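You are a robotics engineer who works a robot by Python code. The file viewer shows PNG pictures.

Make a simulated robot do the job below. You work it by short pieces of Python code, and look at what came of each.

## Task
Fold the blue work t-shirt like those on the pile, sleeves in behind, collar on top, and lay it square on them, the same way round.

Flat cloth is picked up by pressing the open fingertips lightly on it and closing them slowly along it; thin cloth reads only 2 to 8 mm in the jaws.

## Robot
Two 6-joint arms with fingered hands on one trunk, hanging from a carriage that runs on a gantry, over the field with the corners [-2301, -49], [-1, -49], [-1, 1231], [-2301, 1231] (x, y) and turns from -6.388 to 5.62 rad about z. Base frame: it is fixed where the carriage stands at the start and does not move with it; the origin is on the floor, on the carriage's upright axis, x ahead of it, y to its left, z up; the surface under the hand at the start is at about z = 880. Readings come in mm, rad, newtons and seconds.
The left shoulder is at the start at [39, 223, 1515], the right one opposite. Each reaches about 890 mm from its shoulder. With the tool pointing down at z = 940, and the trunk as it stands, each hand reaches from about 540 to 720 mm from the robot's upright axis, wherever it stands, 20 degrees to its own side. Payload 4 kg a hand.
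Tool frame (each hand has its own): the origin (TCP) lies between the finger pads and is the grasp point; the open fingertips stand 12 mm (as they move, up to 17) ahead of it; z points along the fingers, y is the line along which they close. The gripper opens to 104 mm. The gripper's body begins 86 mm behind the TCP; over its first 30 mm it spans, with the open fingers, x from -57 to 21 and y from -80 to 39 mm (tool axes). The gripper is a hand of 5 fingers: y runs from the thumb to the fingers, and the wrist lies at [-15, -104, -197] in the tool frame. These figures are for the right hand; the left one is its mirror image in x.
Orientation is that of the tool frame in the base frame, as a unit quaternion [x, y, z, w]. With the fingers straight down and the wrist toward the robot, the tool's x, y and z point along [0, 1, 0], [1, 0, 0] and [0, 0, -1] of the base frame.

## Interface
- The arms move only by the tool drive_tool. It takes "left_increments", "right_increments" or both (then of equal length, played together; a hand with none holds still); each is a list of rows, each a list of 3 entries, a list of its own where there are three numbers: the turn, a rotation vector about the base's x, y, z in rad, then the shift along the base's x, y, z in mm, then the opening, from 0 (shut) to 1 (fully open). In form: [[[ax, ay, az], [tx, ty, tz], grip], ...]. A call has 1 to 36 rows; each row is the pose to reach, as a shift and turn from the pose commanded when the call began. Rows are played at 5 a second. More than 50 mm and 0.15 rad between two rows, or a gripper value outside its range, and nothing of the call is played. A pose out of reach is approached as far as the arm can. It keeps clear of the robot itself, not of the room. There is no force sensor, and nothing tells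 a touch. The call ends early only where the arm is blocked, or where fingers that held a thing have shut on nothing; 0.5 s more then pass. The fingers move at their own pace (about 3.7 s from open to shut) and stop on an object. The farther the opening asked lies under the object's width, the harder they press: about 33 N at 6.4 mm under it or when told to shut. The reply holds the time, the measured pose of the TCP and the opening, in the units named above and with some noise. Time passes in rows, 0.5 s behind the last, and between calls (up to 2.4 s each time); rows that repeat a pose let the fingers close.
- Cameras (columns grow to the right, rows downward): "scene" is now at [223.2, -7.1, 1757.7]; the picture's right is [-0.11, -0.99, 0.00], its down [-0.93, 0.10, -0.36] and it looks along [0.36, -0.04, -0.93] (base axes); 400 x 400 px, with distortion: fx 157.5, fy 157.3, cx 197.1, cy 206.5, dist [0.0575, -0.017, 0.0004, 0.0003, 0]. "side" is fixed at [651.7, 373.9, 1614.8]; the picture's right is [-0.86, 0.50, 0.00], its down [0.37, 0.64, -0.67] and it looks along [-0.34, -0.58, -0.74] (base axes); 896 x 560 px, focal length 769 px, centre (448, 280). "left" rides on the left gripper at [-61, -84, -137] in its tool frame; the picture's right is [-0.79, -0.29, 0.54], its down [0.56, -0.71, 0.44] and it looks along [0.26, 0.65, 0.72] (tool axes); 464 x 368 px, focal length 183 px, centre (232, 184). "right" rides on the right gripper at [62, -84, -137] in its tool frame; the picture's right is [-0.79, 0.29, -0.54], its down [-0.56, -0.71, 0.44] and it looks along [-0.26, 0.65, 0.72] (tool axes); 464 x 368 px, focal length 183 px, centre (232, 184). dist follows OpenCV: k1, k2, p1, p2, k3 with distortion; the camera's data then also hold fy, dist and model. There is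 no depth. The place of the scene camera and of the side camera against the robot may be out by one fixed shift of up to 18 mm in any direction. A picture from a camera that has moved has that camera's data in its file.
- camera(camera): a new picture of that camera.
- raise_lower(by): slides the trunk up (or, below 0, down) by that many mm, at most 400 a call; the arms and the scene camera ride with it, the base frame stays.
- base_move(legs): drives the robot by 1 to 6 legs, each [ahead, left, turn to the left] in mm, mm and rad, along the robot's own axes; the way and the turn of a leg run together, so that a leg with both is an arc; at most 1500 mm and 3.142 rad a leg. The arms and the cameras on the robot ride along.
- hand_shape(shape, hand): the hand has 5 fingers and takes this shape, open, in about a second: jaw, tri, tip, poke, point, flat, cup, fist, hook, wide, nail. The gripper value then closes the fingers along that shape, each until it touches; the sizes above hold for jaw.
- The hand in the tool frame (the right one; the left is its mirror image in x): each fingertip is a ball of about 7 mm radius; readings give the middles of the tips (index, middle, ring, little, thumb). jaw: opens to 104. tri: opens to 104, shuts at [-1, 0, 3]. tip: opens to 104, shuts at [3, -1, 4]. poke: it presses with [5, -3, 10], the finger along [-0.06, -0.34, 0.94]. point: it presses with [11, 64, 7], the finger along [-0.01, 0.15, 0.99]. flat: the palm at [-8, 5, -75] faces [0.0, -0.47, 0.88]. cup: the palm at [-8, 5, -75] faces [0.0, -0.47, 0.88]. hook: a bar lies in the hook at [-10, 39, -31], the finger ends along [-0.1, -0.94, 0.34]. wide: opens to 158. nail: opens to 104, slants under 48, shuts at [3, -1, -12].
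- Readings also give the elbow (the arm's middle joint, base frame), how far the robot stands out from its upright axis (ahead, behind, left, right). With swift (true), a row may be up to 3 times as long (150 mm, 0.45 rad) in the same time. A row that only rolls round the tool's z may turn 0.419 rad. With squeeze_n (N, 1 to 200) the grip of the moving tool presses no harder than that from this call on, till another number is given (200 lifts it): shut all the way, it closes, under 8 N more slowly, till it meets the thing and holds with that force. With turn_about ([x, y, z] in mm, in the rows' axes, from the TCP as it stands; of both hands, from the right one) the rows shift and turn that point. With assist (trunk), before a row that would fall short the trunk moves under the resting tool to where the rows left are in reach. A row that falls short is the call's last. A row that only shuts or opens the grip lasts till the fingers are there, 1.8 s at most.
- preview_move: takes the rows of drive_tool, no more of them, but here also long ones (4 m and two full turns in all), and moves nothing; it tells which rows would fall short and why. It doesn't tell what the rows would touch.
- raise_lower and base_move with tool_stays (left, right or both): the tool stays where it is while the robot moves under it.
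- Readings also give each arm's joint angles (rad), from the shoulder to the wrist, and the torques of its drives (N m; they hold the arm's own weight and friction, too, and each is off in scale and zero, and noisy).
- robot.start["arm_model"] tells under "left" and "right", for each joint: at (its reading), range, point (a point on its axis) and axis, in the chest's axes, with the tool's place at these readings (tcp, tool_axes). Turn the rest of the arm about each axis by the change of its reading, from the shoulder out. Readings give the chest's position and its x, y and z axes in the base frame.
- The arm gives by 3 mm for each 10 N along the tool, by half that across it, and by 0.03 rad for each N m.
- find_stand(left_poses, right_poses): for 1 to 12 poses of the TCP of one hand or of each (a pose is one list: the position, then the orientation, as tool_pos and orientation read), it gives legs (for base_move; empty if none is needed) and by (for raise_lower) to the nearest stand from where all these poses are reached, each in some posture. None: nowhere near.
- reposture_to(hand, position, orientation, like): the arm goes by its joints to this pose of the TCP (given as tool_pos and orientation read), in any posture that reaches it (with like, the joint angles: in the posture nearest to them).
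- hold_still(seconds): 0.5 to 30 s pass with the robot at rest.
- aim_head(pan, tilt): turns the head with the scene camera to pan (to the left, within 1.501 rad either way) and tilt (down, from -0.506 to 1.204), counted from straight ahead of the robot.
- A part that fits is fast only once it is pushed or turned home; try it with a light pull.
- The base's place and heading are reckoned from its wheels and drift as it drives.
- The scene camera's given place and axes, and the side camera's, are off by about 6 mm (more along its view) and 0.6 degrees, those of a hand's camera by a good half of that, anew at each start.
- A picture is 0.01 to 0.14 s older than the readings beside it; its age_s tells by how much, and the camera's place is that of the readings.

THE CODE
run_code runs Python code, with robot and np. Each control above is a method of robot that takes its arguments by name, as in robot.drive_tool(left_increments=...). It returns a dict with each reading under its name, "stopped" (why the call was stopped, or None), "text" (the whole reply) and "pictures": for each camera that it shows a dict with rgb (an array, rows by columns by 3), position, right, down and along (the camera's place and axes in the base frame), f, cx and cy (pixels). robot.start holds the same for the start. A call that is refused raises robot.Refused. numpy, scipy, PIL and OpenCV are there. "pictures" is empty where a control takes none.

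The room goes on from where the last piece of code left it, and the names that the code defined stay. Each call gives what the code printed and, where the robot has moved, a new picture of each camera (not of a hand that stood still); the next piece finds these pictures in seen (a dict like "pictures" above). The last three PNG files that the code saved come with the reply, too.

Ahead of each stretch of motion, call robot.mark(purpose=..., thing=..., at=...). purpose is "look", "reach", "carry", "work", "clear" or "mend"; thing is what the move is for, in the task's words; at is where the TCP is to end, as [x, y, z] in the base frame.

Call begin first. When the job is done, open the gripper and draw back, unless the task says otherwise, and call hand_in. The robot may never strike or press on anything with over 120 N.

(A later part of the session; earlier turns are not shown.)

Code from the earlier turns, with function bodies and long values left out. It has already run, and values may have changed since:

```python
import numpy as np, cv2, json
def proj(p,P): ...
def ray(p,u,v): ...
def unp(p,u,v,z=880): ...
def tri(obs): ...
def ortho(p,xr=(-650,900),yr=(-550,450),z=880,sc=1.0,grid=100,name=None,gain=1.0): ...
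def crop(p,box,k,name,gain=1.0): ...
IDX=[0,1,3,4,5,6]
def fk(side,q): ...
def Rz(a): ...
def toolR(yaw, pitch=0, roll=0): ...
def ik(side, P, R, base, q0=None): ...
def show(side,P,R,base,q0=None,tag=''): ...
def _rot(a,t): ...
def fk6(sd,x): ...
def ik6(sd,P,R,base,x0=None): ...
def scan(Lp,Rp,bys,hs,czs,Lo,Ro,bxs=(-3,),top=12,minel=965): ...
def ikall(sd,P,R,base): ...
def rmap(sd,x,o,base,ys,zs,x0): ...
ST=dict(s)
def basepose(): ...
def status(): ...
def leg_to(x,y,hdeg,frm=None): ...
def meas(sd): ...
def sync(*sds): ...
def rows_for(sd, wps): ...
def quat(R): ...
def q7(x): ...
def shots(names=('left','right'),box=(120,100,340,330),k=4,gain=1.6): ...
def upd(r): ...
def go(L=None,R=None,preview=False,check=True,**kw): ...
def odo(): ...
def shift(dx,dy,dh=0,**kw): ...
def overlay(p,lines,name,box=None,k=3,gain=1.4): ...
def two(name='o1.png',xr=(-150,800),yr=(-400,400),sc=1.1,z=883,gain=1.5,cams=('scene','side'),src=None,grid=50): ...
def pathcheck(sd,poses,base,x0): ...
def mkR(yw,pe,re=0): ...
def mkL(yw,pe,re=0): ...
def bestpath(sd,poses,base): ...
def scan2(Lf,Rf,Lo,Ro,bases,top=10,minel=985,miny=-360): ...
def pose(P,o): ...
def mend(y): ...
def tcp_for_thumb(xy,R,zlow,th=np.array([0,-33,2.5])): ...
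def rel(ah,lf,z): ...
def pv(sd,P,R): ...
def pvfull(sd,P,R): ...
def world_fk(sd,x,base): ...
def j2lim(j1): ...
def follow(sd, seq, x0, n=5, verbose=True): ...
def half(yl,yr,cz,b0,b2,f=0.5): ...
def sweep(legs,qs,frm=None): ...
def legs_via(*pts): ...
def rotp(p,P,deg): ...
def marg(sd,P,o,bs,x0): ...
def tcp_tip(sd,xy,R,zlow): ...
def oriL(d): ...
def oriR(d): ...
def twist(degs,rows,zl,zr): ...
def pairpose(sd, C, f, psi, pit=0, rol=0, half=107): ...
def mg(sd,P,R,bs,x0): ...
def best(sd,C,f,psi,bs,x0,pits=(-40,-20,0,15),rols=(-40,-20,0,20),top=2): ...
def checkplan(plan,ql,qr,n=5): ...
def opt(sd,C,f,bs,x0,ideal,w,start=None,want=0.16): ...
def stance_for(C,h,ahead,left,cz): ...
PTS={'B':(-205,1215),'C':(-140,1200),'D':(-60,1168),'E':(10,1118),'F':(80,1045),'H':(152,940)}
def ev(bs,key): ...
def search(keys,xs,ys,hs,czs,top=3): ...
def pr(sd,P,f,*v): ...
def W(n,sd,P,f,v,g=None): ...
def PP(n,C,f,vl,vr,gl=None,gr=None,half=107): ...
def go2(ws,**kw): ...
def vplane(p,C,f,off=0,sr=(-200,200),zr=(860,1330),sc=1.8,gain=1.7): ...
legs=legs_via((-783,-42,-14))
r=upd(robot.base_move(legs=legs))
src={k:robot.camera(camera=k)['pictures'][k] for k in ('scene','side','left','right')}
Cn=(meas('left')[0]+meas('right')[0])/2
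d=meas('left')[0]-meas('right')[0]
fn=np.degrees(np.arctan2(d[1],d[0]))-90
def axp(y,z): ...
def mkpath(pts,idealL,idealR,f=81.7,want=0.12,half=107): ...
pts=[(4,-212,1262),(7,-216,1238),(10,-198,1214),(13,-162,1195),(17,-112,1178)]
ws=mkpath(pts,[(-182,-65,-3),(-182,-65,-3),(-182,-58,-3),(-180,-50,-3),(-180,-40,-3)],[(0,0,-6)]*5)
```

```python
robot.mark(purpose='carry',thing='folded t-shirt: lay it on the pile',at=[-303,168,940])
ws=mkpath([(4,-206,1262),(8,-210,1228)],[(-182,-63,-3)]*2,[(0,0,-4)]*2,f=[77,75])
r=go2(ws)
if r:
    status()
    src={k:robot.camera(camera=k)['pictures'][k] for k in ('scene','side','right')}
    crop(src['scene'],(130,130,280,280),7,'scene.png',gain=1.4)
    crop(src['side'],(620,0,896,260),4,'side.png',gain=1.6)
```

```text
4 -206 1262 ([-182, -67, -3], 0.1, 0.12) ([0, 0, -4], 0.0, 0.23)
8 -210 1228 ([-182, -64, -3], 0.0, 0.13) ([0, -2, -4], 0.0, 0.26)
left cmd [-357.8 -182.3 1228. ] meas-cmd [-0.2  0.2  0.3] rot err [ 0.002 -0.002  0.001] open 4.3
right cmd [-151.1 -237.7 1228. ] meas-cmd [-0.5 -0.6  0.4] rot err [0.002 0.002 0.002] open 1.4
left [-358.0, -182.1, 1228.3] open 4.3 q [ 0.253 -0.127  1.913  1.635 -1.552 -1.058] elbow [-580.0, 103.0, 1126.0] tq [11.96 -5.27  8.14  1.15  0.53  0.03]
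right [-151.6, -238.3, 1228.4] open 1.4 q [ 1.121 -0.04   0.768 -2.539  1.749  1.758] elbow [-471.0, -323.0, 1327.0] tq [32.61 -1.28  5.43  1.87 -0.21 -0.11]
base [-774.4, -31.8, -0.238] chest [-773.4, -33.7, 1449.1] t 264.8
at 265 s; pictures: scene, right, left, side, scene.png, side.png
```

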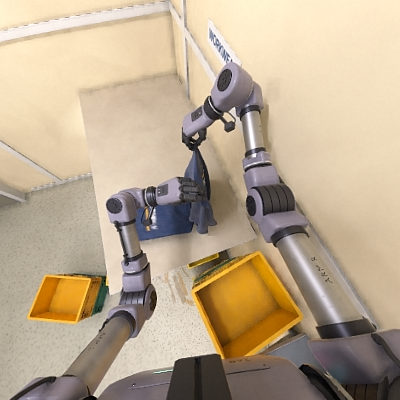

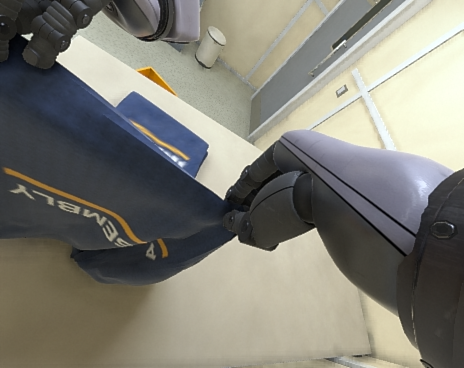

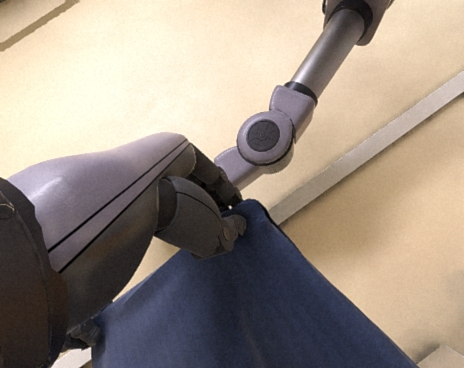

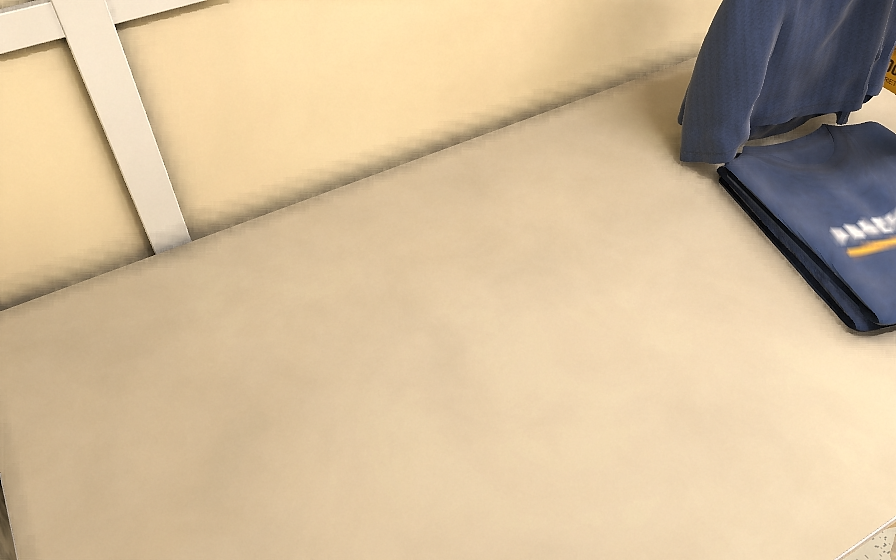

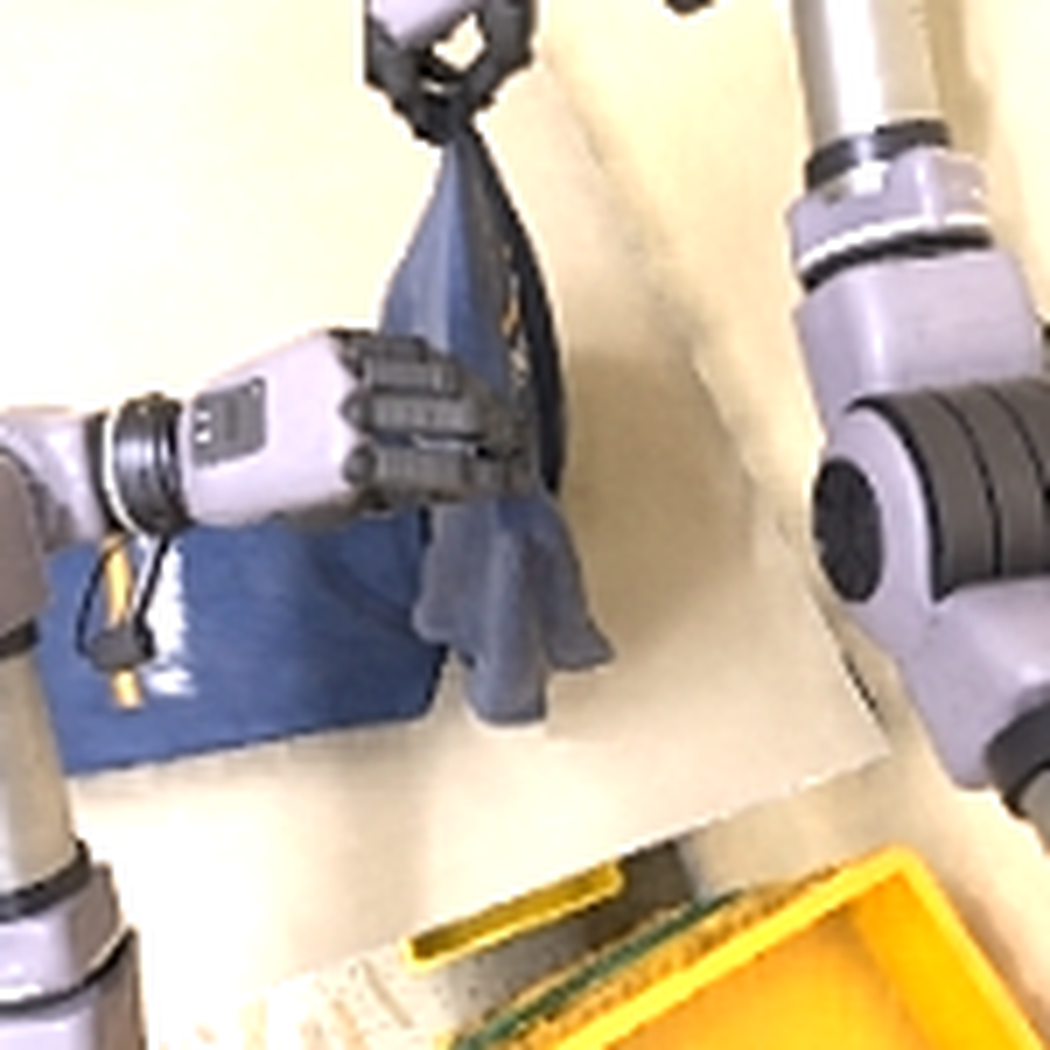

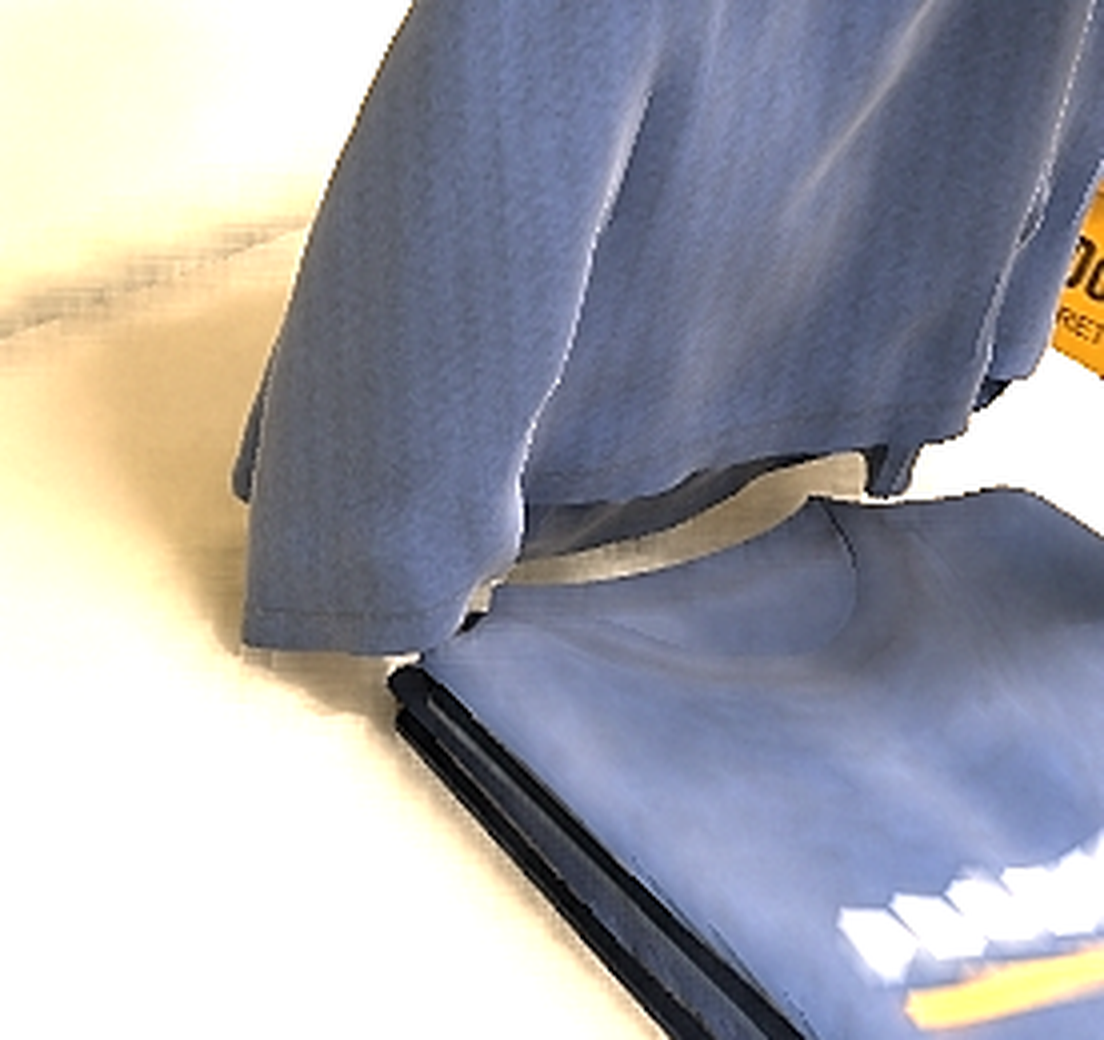

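```python
ws=mkpath([(3,-194,1208),(7,-158,1192),(12,-108,1176),(17,-62,1155)],[(-182,-58,-3),(-180,-50,-3),(-180,-42,-3),(-180,-38,-3)],[(0,0,-4)]*4,f=[76,79,81.7,81.7])
r=go2(ws)
if r:
    status()
    src={k:robot.camera(camera=k)['pictures'][k] for k in ('scene','side','right')}
    crop(src['scene'],(110,130,260,280),7,'scene.png',gain=1.4)
    crop(src['side'],(620,0,896,260),4,'side.png',gain=1.6)
    crop(src['right'],(0,60,300,368),4,'r.png',gain=1.8)
```

```text
3 -194 1208 ([-182, -58, -3], 0.0, 0.18) ([0, 0, -4], 0.0, 0.31)
7 -158 1192 ([-180, -50, -3], 0.0, 0.3) ([0, 0, -4], 0.0, 0.27)
12 -108 1176 ([-180, -42, -3], 0.0, 0.39) ([0, 0, -4], 0.0, 0.15)
17 -62 1155 ([-180, -38, -3], 0.0, 0.4) ([-2, 1, -7], 0.1, 0.12)
left cmd [-338.3  -46.6 1155. ] meas-cmd [-0.2 -0.   0.1] rot err [-0.001 -0.003  0.001] open 3.8
right cmd [-126.5  -77.4 1155. ] meas-cmd [-0.8 -0.6 -0.3] rot err [-0.001 -0.001 -0.002] open 1.4
left [-338.5, -46.6, 1155.1] open 3.8 q [ 0.145  0.267  2.114  1.529 -1.515 -0.916] elbow [-584.0, 243.0, 1125.0] tq [9.8  1.   7.48 0.53 0.57 0.03]
right [-127.3, -78.0, 1154.7] open 1.4 q [ 1.117 -0.284  0.475 -2.623  1.386  1.672] elbow [-463.0, -240.0, 1332.0] tq [30.23 -4.77  5.84  1.87 -0.45 -0.14]
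base [-774.4, -31.8, -0.238] chest [-773.5, -33.9, 1449.1] t 269.6
at 270 s; pictures: scene, right, left, side, scene.png, side.png, r.png
```

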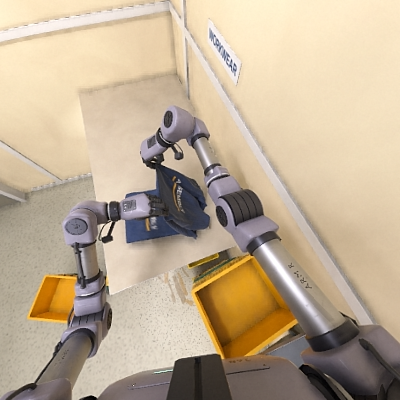

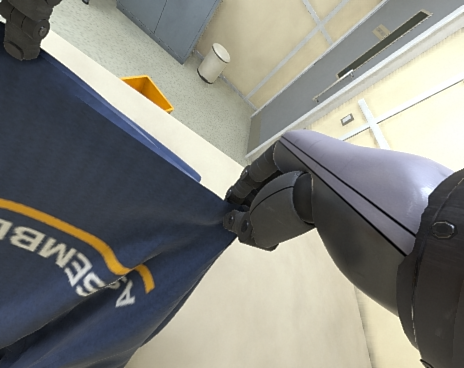

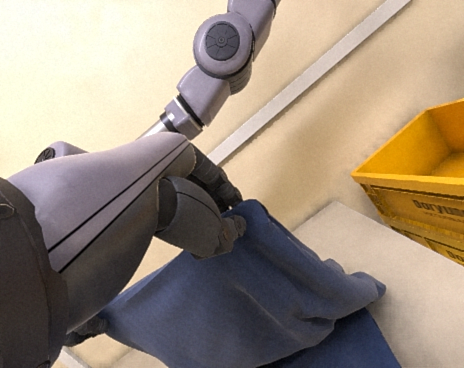

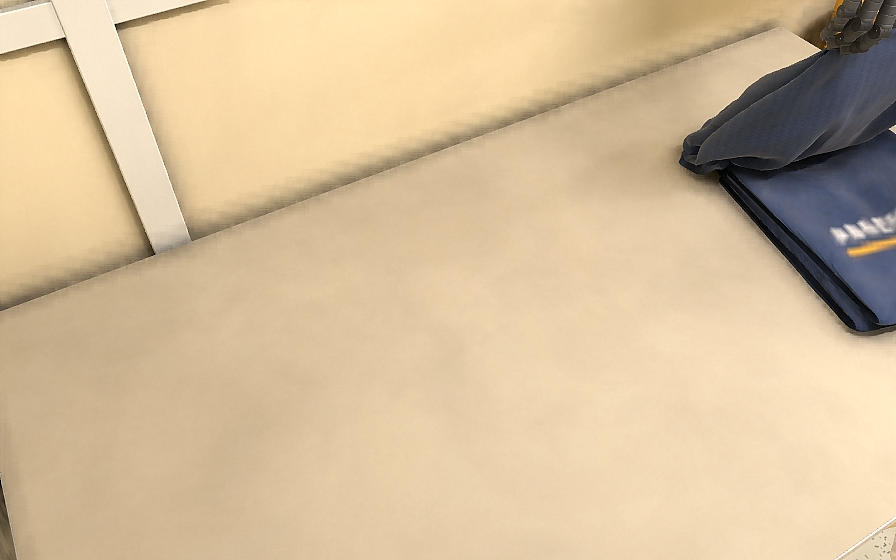

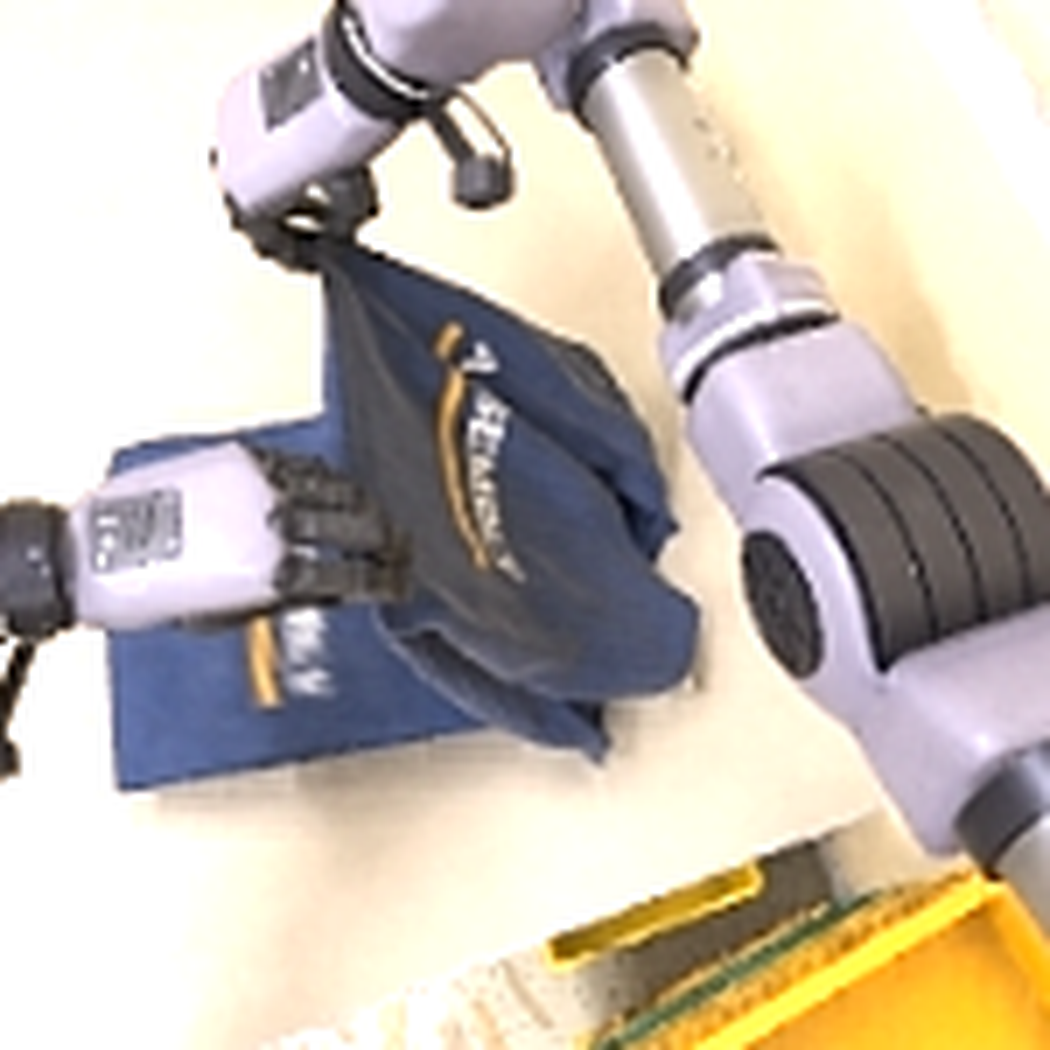

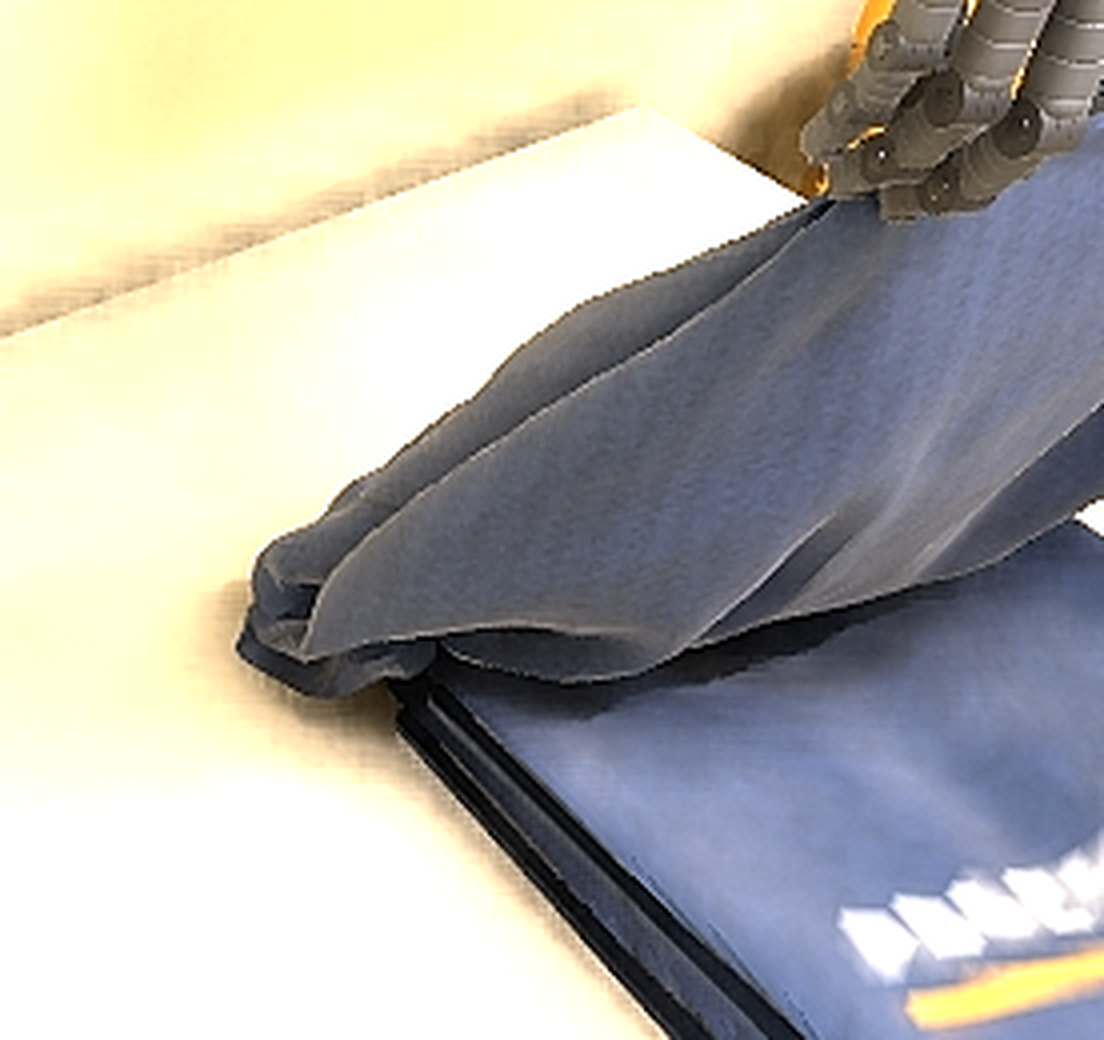

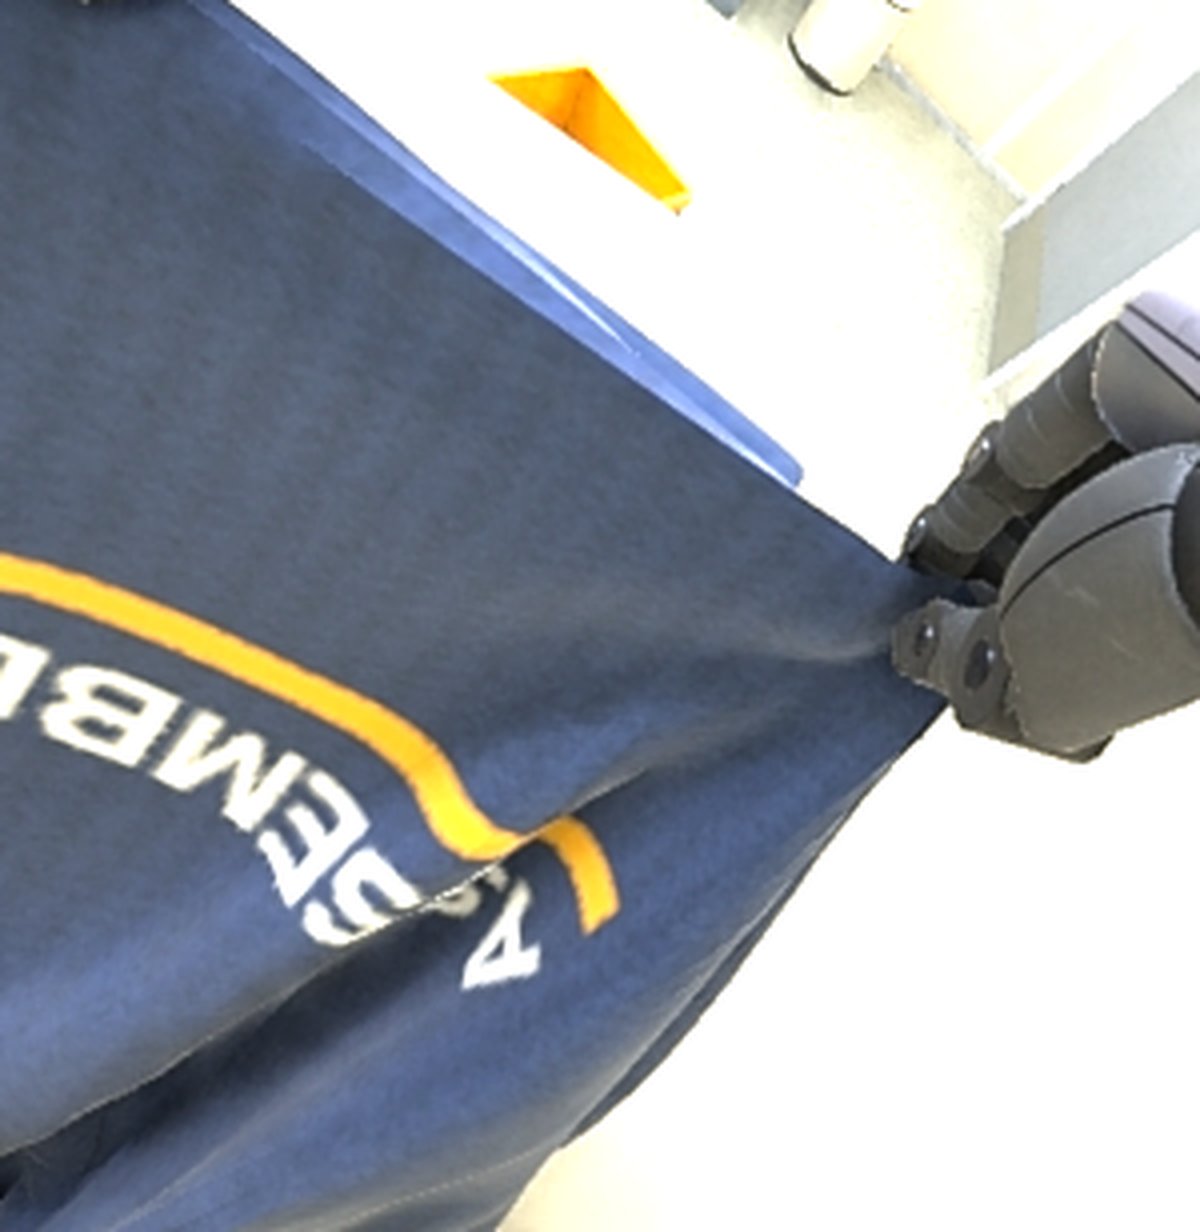

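```python
ql=np.array(ST['left_joint angles'])[IDX];qr=np.array(ST['right_joint angles'])[IDX];b=tuple(float(v) for v in basepose())
PTS['D']=(-28,1137);PTS['H']=(178,942)
print('S1',ev(b,'D'))
for bs in ((-690,-42,7,1449),(-660,-42,8,1449),(-660,-42,10,1449),(-630,-42,10,1449)):
    print(bs,ev(bs,'D'),ev(bs,'H'))
ortho(src['scene'],xr=(-480,20),yr=(-330,230),z=915,sc=1.7,grid=50,gain=1.5,name='o2.png')
```

```text
S1 (0.9, [-180, -25, 0], 0.31, [-4, 15, -10], 0.12)
(-690, -42, 7, 1449) (0.6, [-176, -47, -1], 0.13, [0, 0, 0], 0.23) (6.9, [-179, -25, 0], 0.13, [-5, 11, -15], 0.07)
(-660, -42, 8, 1449) (0.7, [-177, -49, -1], 0.13, [0, 0, 0], 0.19) (0.5, [-179, -26, -2], 0.13, [-3, 10, -3], 0.12)
(-660, -42, 10, 1449) (1.0, [-178, -55, -1], 0.13, [0, 0, 0], 0.2) (0.1, [-177, -24, -2], 0.13, [-1, 1, -3], 0.13)
(-630, -42, 10, 1449) (1.0, [-177, -54, -2], 0.13, [0, 0, 0], 0.16) (0.0, [-178, -26, -2], 0.13, [2, 1, 3], 0.13)
at 270 s; pictures: o2.png
```

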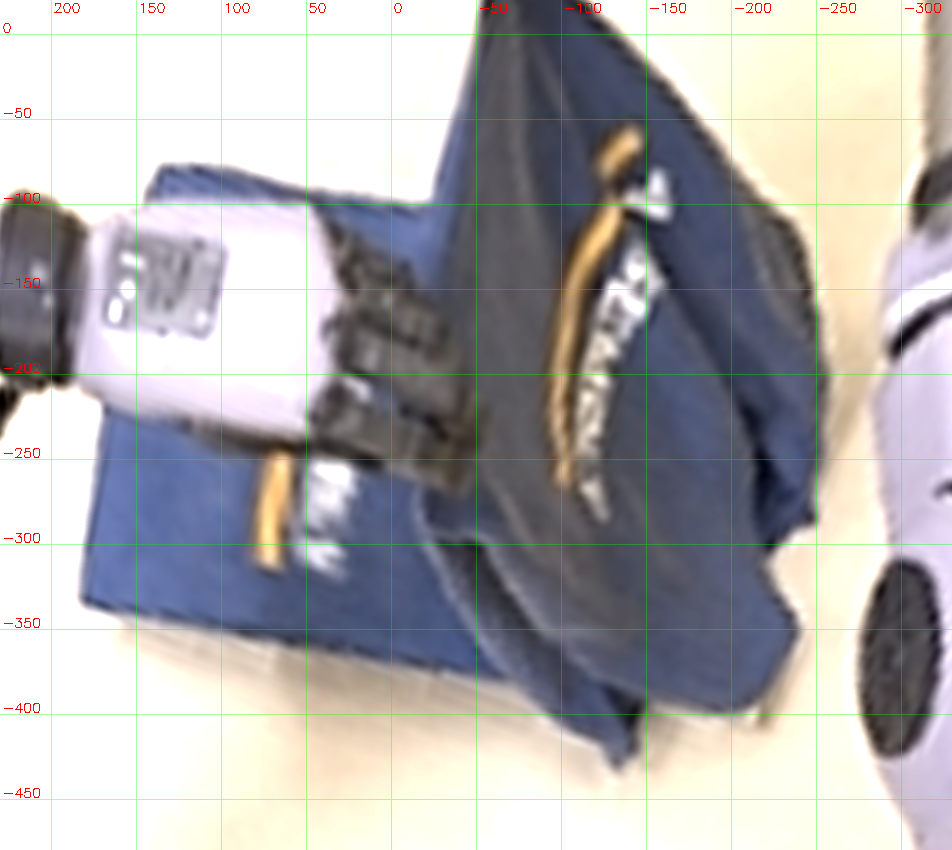

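```python
C=axp(-30,1138);vl=(-178,-56,-2);vr=(-4,14,-9)
checkplan([(C,81.7,vl,vr,b),(C,81.7,vl,vr,(-660,-40,9,1449))],ql,qr,n=8)
legs=legs_via((-660,-40,9));x,y,h,cz=odo();h=np.radians(h);a,l,t=legs[0];mn=999
for i in range(40):
    hm=h+t/80;x+=(a*np.cos(hm)-l*np.sin(hm))/40;y+=(a*np.sin(hm)+l*np.cos(hm))/40;h+=t/40;mn=min(mn,y)
print(legs,mn)
r=go2([PP(5,C,81.7,vl,vr)])
if r and mn>-48:
    r=upd(robot.base_move(legs=legs,tool_stays='both'));print(r['stopped'],[l for l in r['text'].split('\n') if 'short' in l]);sync();status()
    src={k:robot.camera(camera=k)['pictures'][k] for k in ('scene','side','right')}
    ortho(src['scene'],xr=(-480,20),yr=(-330,230),z=915,sc=1.7,grid=50,gain=1.5,name='o2.png')
    crop(src['side'],(620,0,896,260),4,'side.png',gain=1.6)
```

```text
l (-227.608, -30, 1138) 81.7 (-178, -56, -2) (-773.5, -33.9, -13.636395524113592, 1449.1) m 0.64 [ 0.07  0.45  1.87  2.02 -1.32 -1.24] miny 149 minz 1142
l (-227.608, -30, 1138) 81.7 (-178, -56, -2) (-660, -40, 9, 1449) m 0.16 [ 0.04 -0.12  1.99  1.64 -1.85 -1.09] miny 149 minz 1108
r (-227.608, -30, 1138) 81.7 (-4, 14, -9) (-773.5, -33.9, -13.636395524113592, 1449.1) m 0.10 [ 1.06 -0.28  0.4  -2.38  1.24  1.53] miny -239 minz 1269
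r (-227.608, -30, 1138) 81.7 (-4, 14, -9) (-660, -40, 9, 1449) m 0.16 [ 0.4   0.14  1.65 -2.23  1.53  2.07] miny -276 minz 1147
[[115.38703343281057, -3.5892043359350545, 0.39507963267948965]] -42.31502516382782
left cmd [-333.5  -14.6 1138. ] meas-cmd [-0.1 -0.2 -0.1] rot err [0.006 0.002 0.003] open 3.8
right cmd [-121.7  -45.4 1138. ] meas-cmd [-0.4 -0.7  0. ] rot err [-0.005 -0.001  0.002] open 1.4
None []
left [-333.0, -16.9, 1138.2] open 3.8 q [ 0.037 -0.106  1.993  1.648 -1.838 -1.084] elbow [-604.0, 155.0, 1108.0] tq [ 8.57 -4.94  8.31  1.18  0.39  0.08]
right [-121.5, -49.3, 1138.1] open 1.4 q [ 0.403  0.131  1.653 -2.236  1.529  2.065] elbow [-419.0, -277.0, 1147.0] tq [21.15  0.72  5.23  1.7  -0.68 -0.12]
base [-661.5, -42.3, 0.143] chest [-658.7, -42.1, 1449.0] t 275.5
at 276 s; pictures: scene, right, left, side, o2.png, side.png
```

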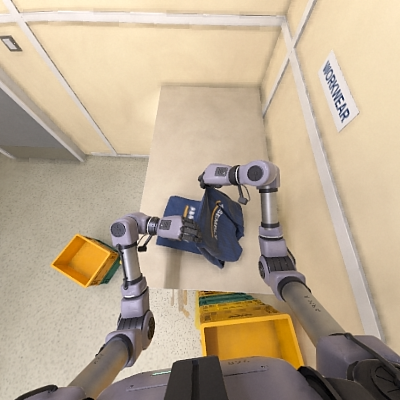

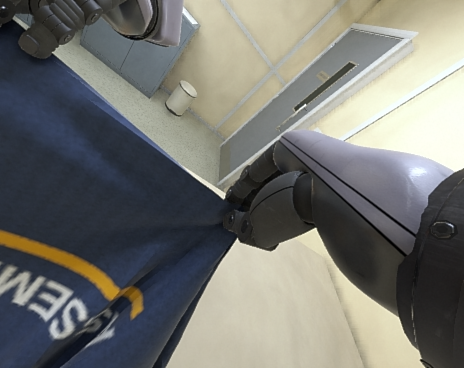

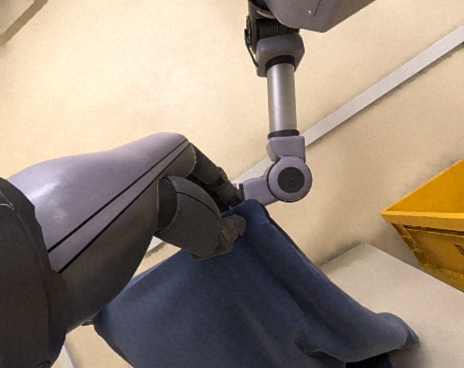

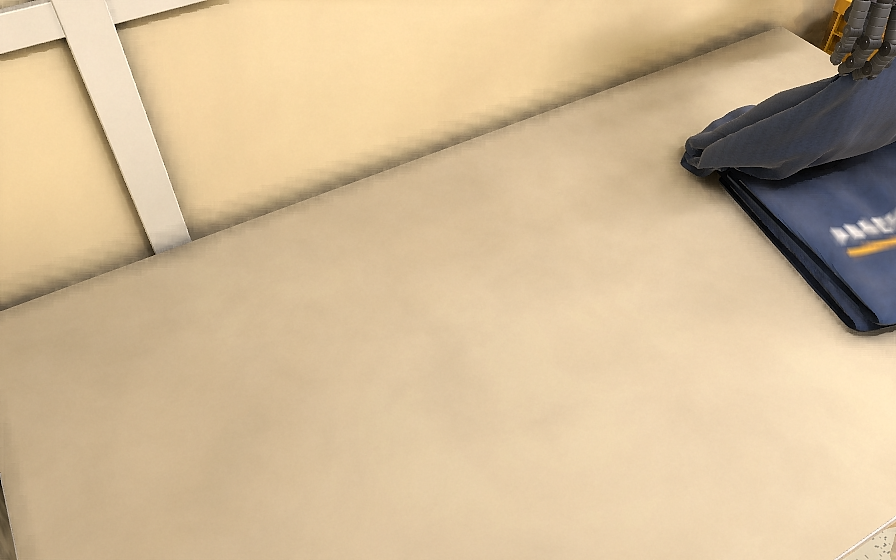

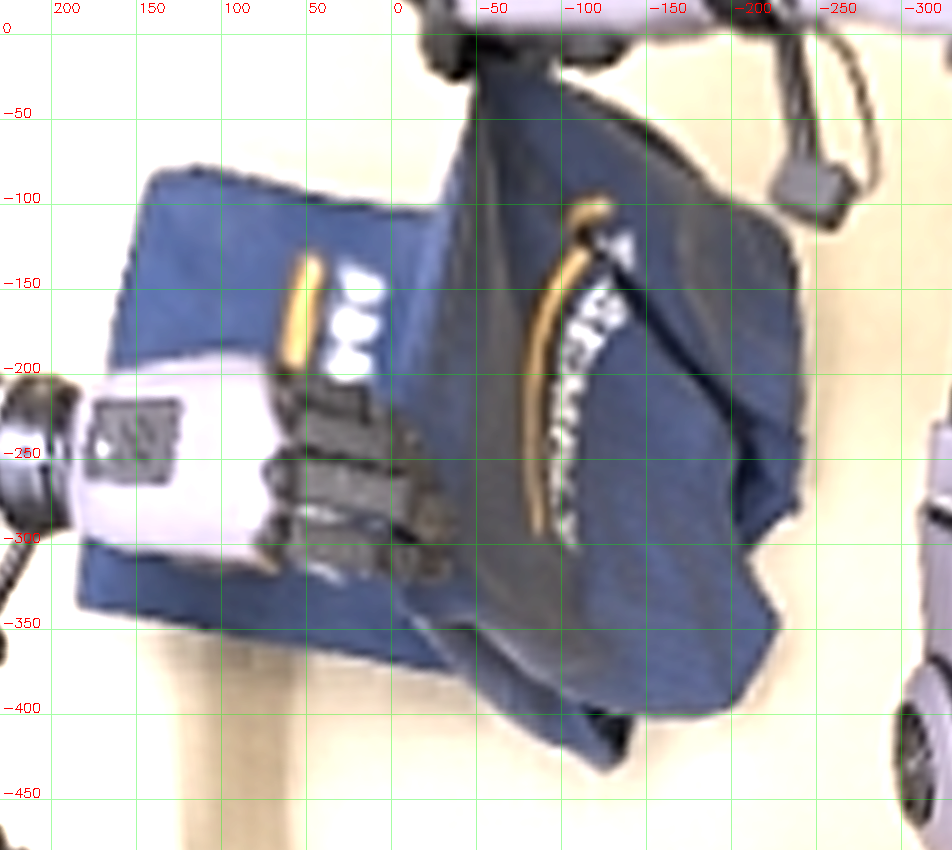

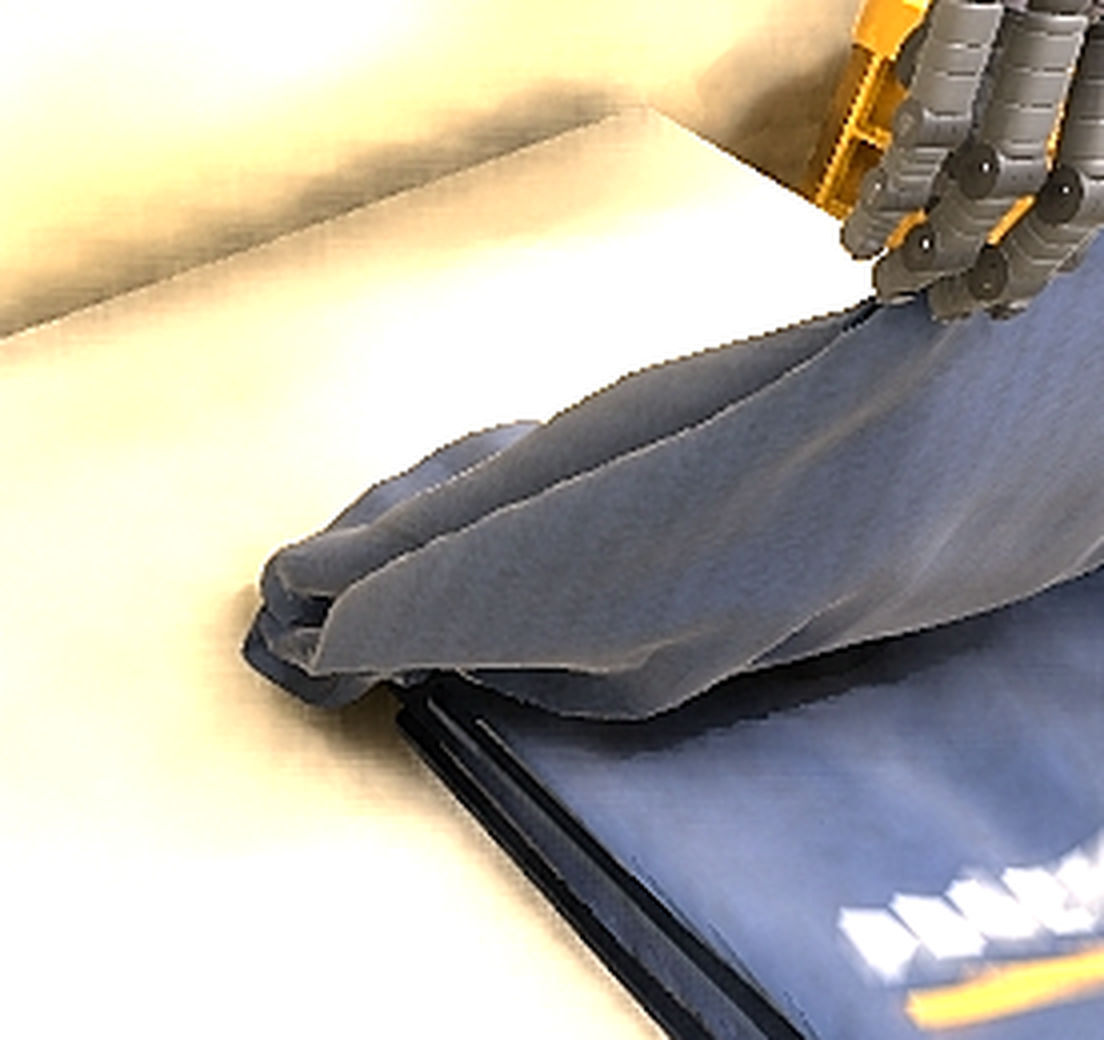

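```python
def axp(y,z): return (-203+(y-162)*0.149,y,z)
ws=mkpath([(5,25,1104),(10,82,1050),(15,124,992),(19,146,952)],[(-178,-48,-2),(-178,-40,-2),(-178,-35,-2),(-178,-32,-2)],[(0,4,-5),(0,-4,-3),(0,-6,-2),(0,-6,-2)])
r=go2(ws)
if r:
    status()
    src={k:robot.camera(camera=k)['pictures'][k] for k in ('scene','side','right','left')}
    ortho(src['scene'],xr=(-480,20),yr=(-330,230),z=925,sc=1.7,grid=50,gain=1.5,name='o2.png')
    crop(src['side'],(620,60,896,340),4,'side.png',gain=1.6)
    shots(box=(0,0,464,368),k=2,gain=1.6)
```

```text
5 25 1104 ([-178, -48, -2], 0.0, 0.19) ([0, 4, -5], 0.0, 0.29)
10 82 1050 ([-178, -40, -2], 0.0, 0.17) ([0, -1, -1], 0.1, 0.12)
15 124 992 ([-178, -35, -2], 0.0, 0.15) ([2, -1, 0], 0.2, 0.12)
19 146 952 ([-178, -32, -2], 0.0, 0.16) ([1, -2, 0], 0.1, 0.12)
left cmd [-311.3  161.4  952. ] meas-cmd [-0.  -0.3  0.2] rot err [ 0.002 -0.    -0.001] open 3.8
right cmd [-99.5 130.6 952. ] meas-cmd [ 0.2 -0.3 -0.1] rot err [ 0.001 -0.003 -0.001] open 1.4
left [-311.3, 161.1, 952.2] open 3.8 q [ 0.154  0.225  1.515  1.44  -1.857 -1.593] elbow [-583.0, 273.0, 1122.0] tq [ 9.52  1.94  8.03  0.37 -0.12  0.16]
right [-99.3, 130.3, 951.9] open 1.4 q [ 0.738 -0.262  0.559 -2.733  1.077  1.847] elbow [-356.0, -132.0, 1224.0] tq [24.58 -7.19  5.94  1.82 -0.19 -0.14]
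base [-661.4, -42.3, 0.143] chest [-658.7, -42.2, 1449.0] t 280.3
at 280 s; pictures: scene, right, left, side, o2.png, side.png, hands.png
```

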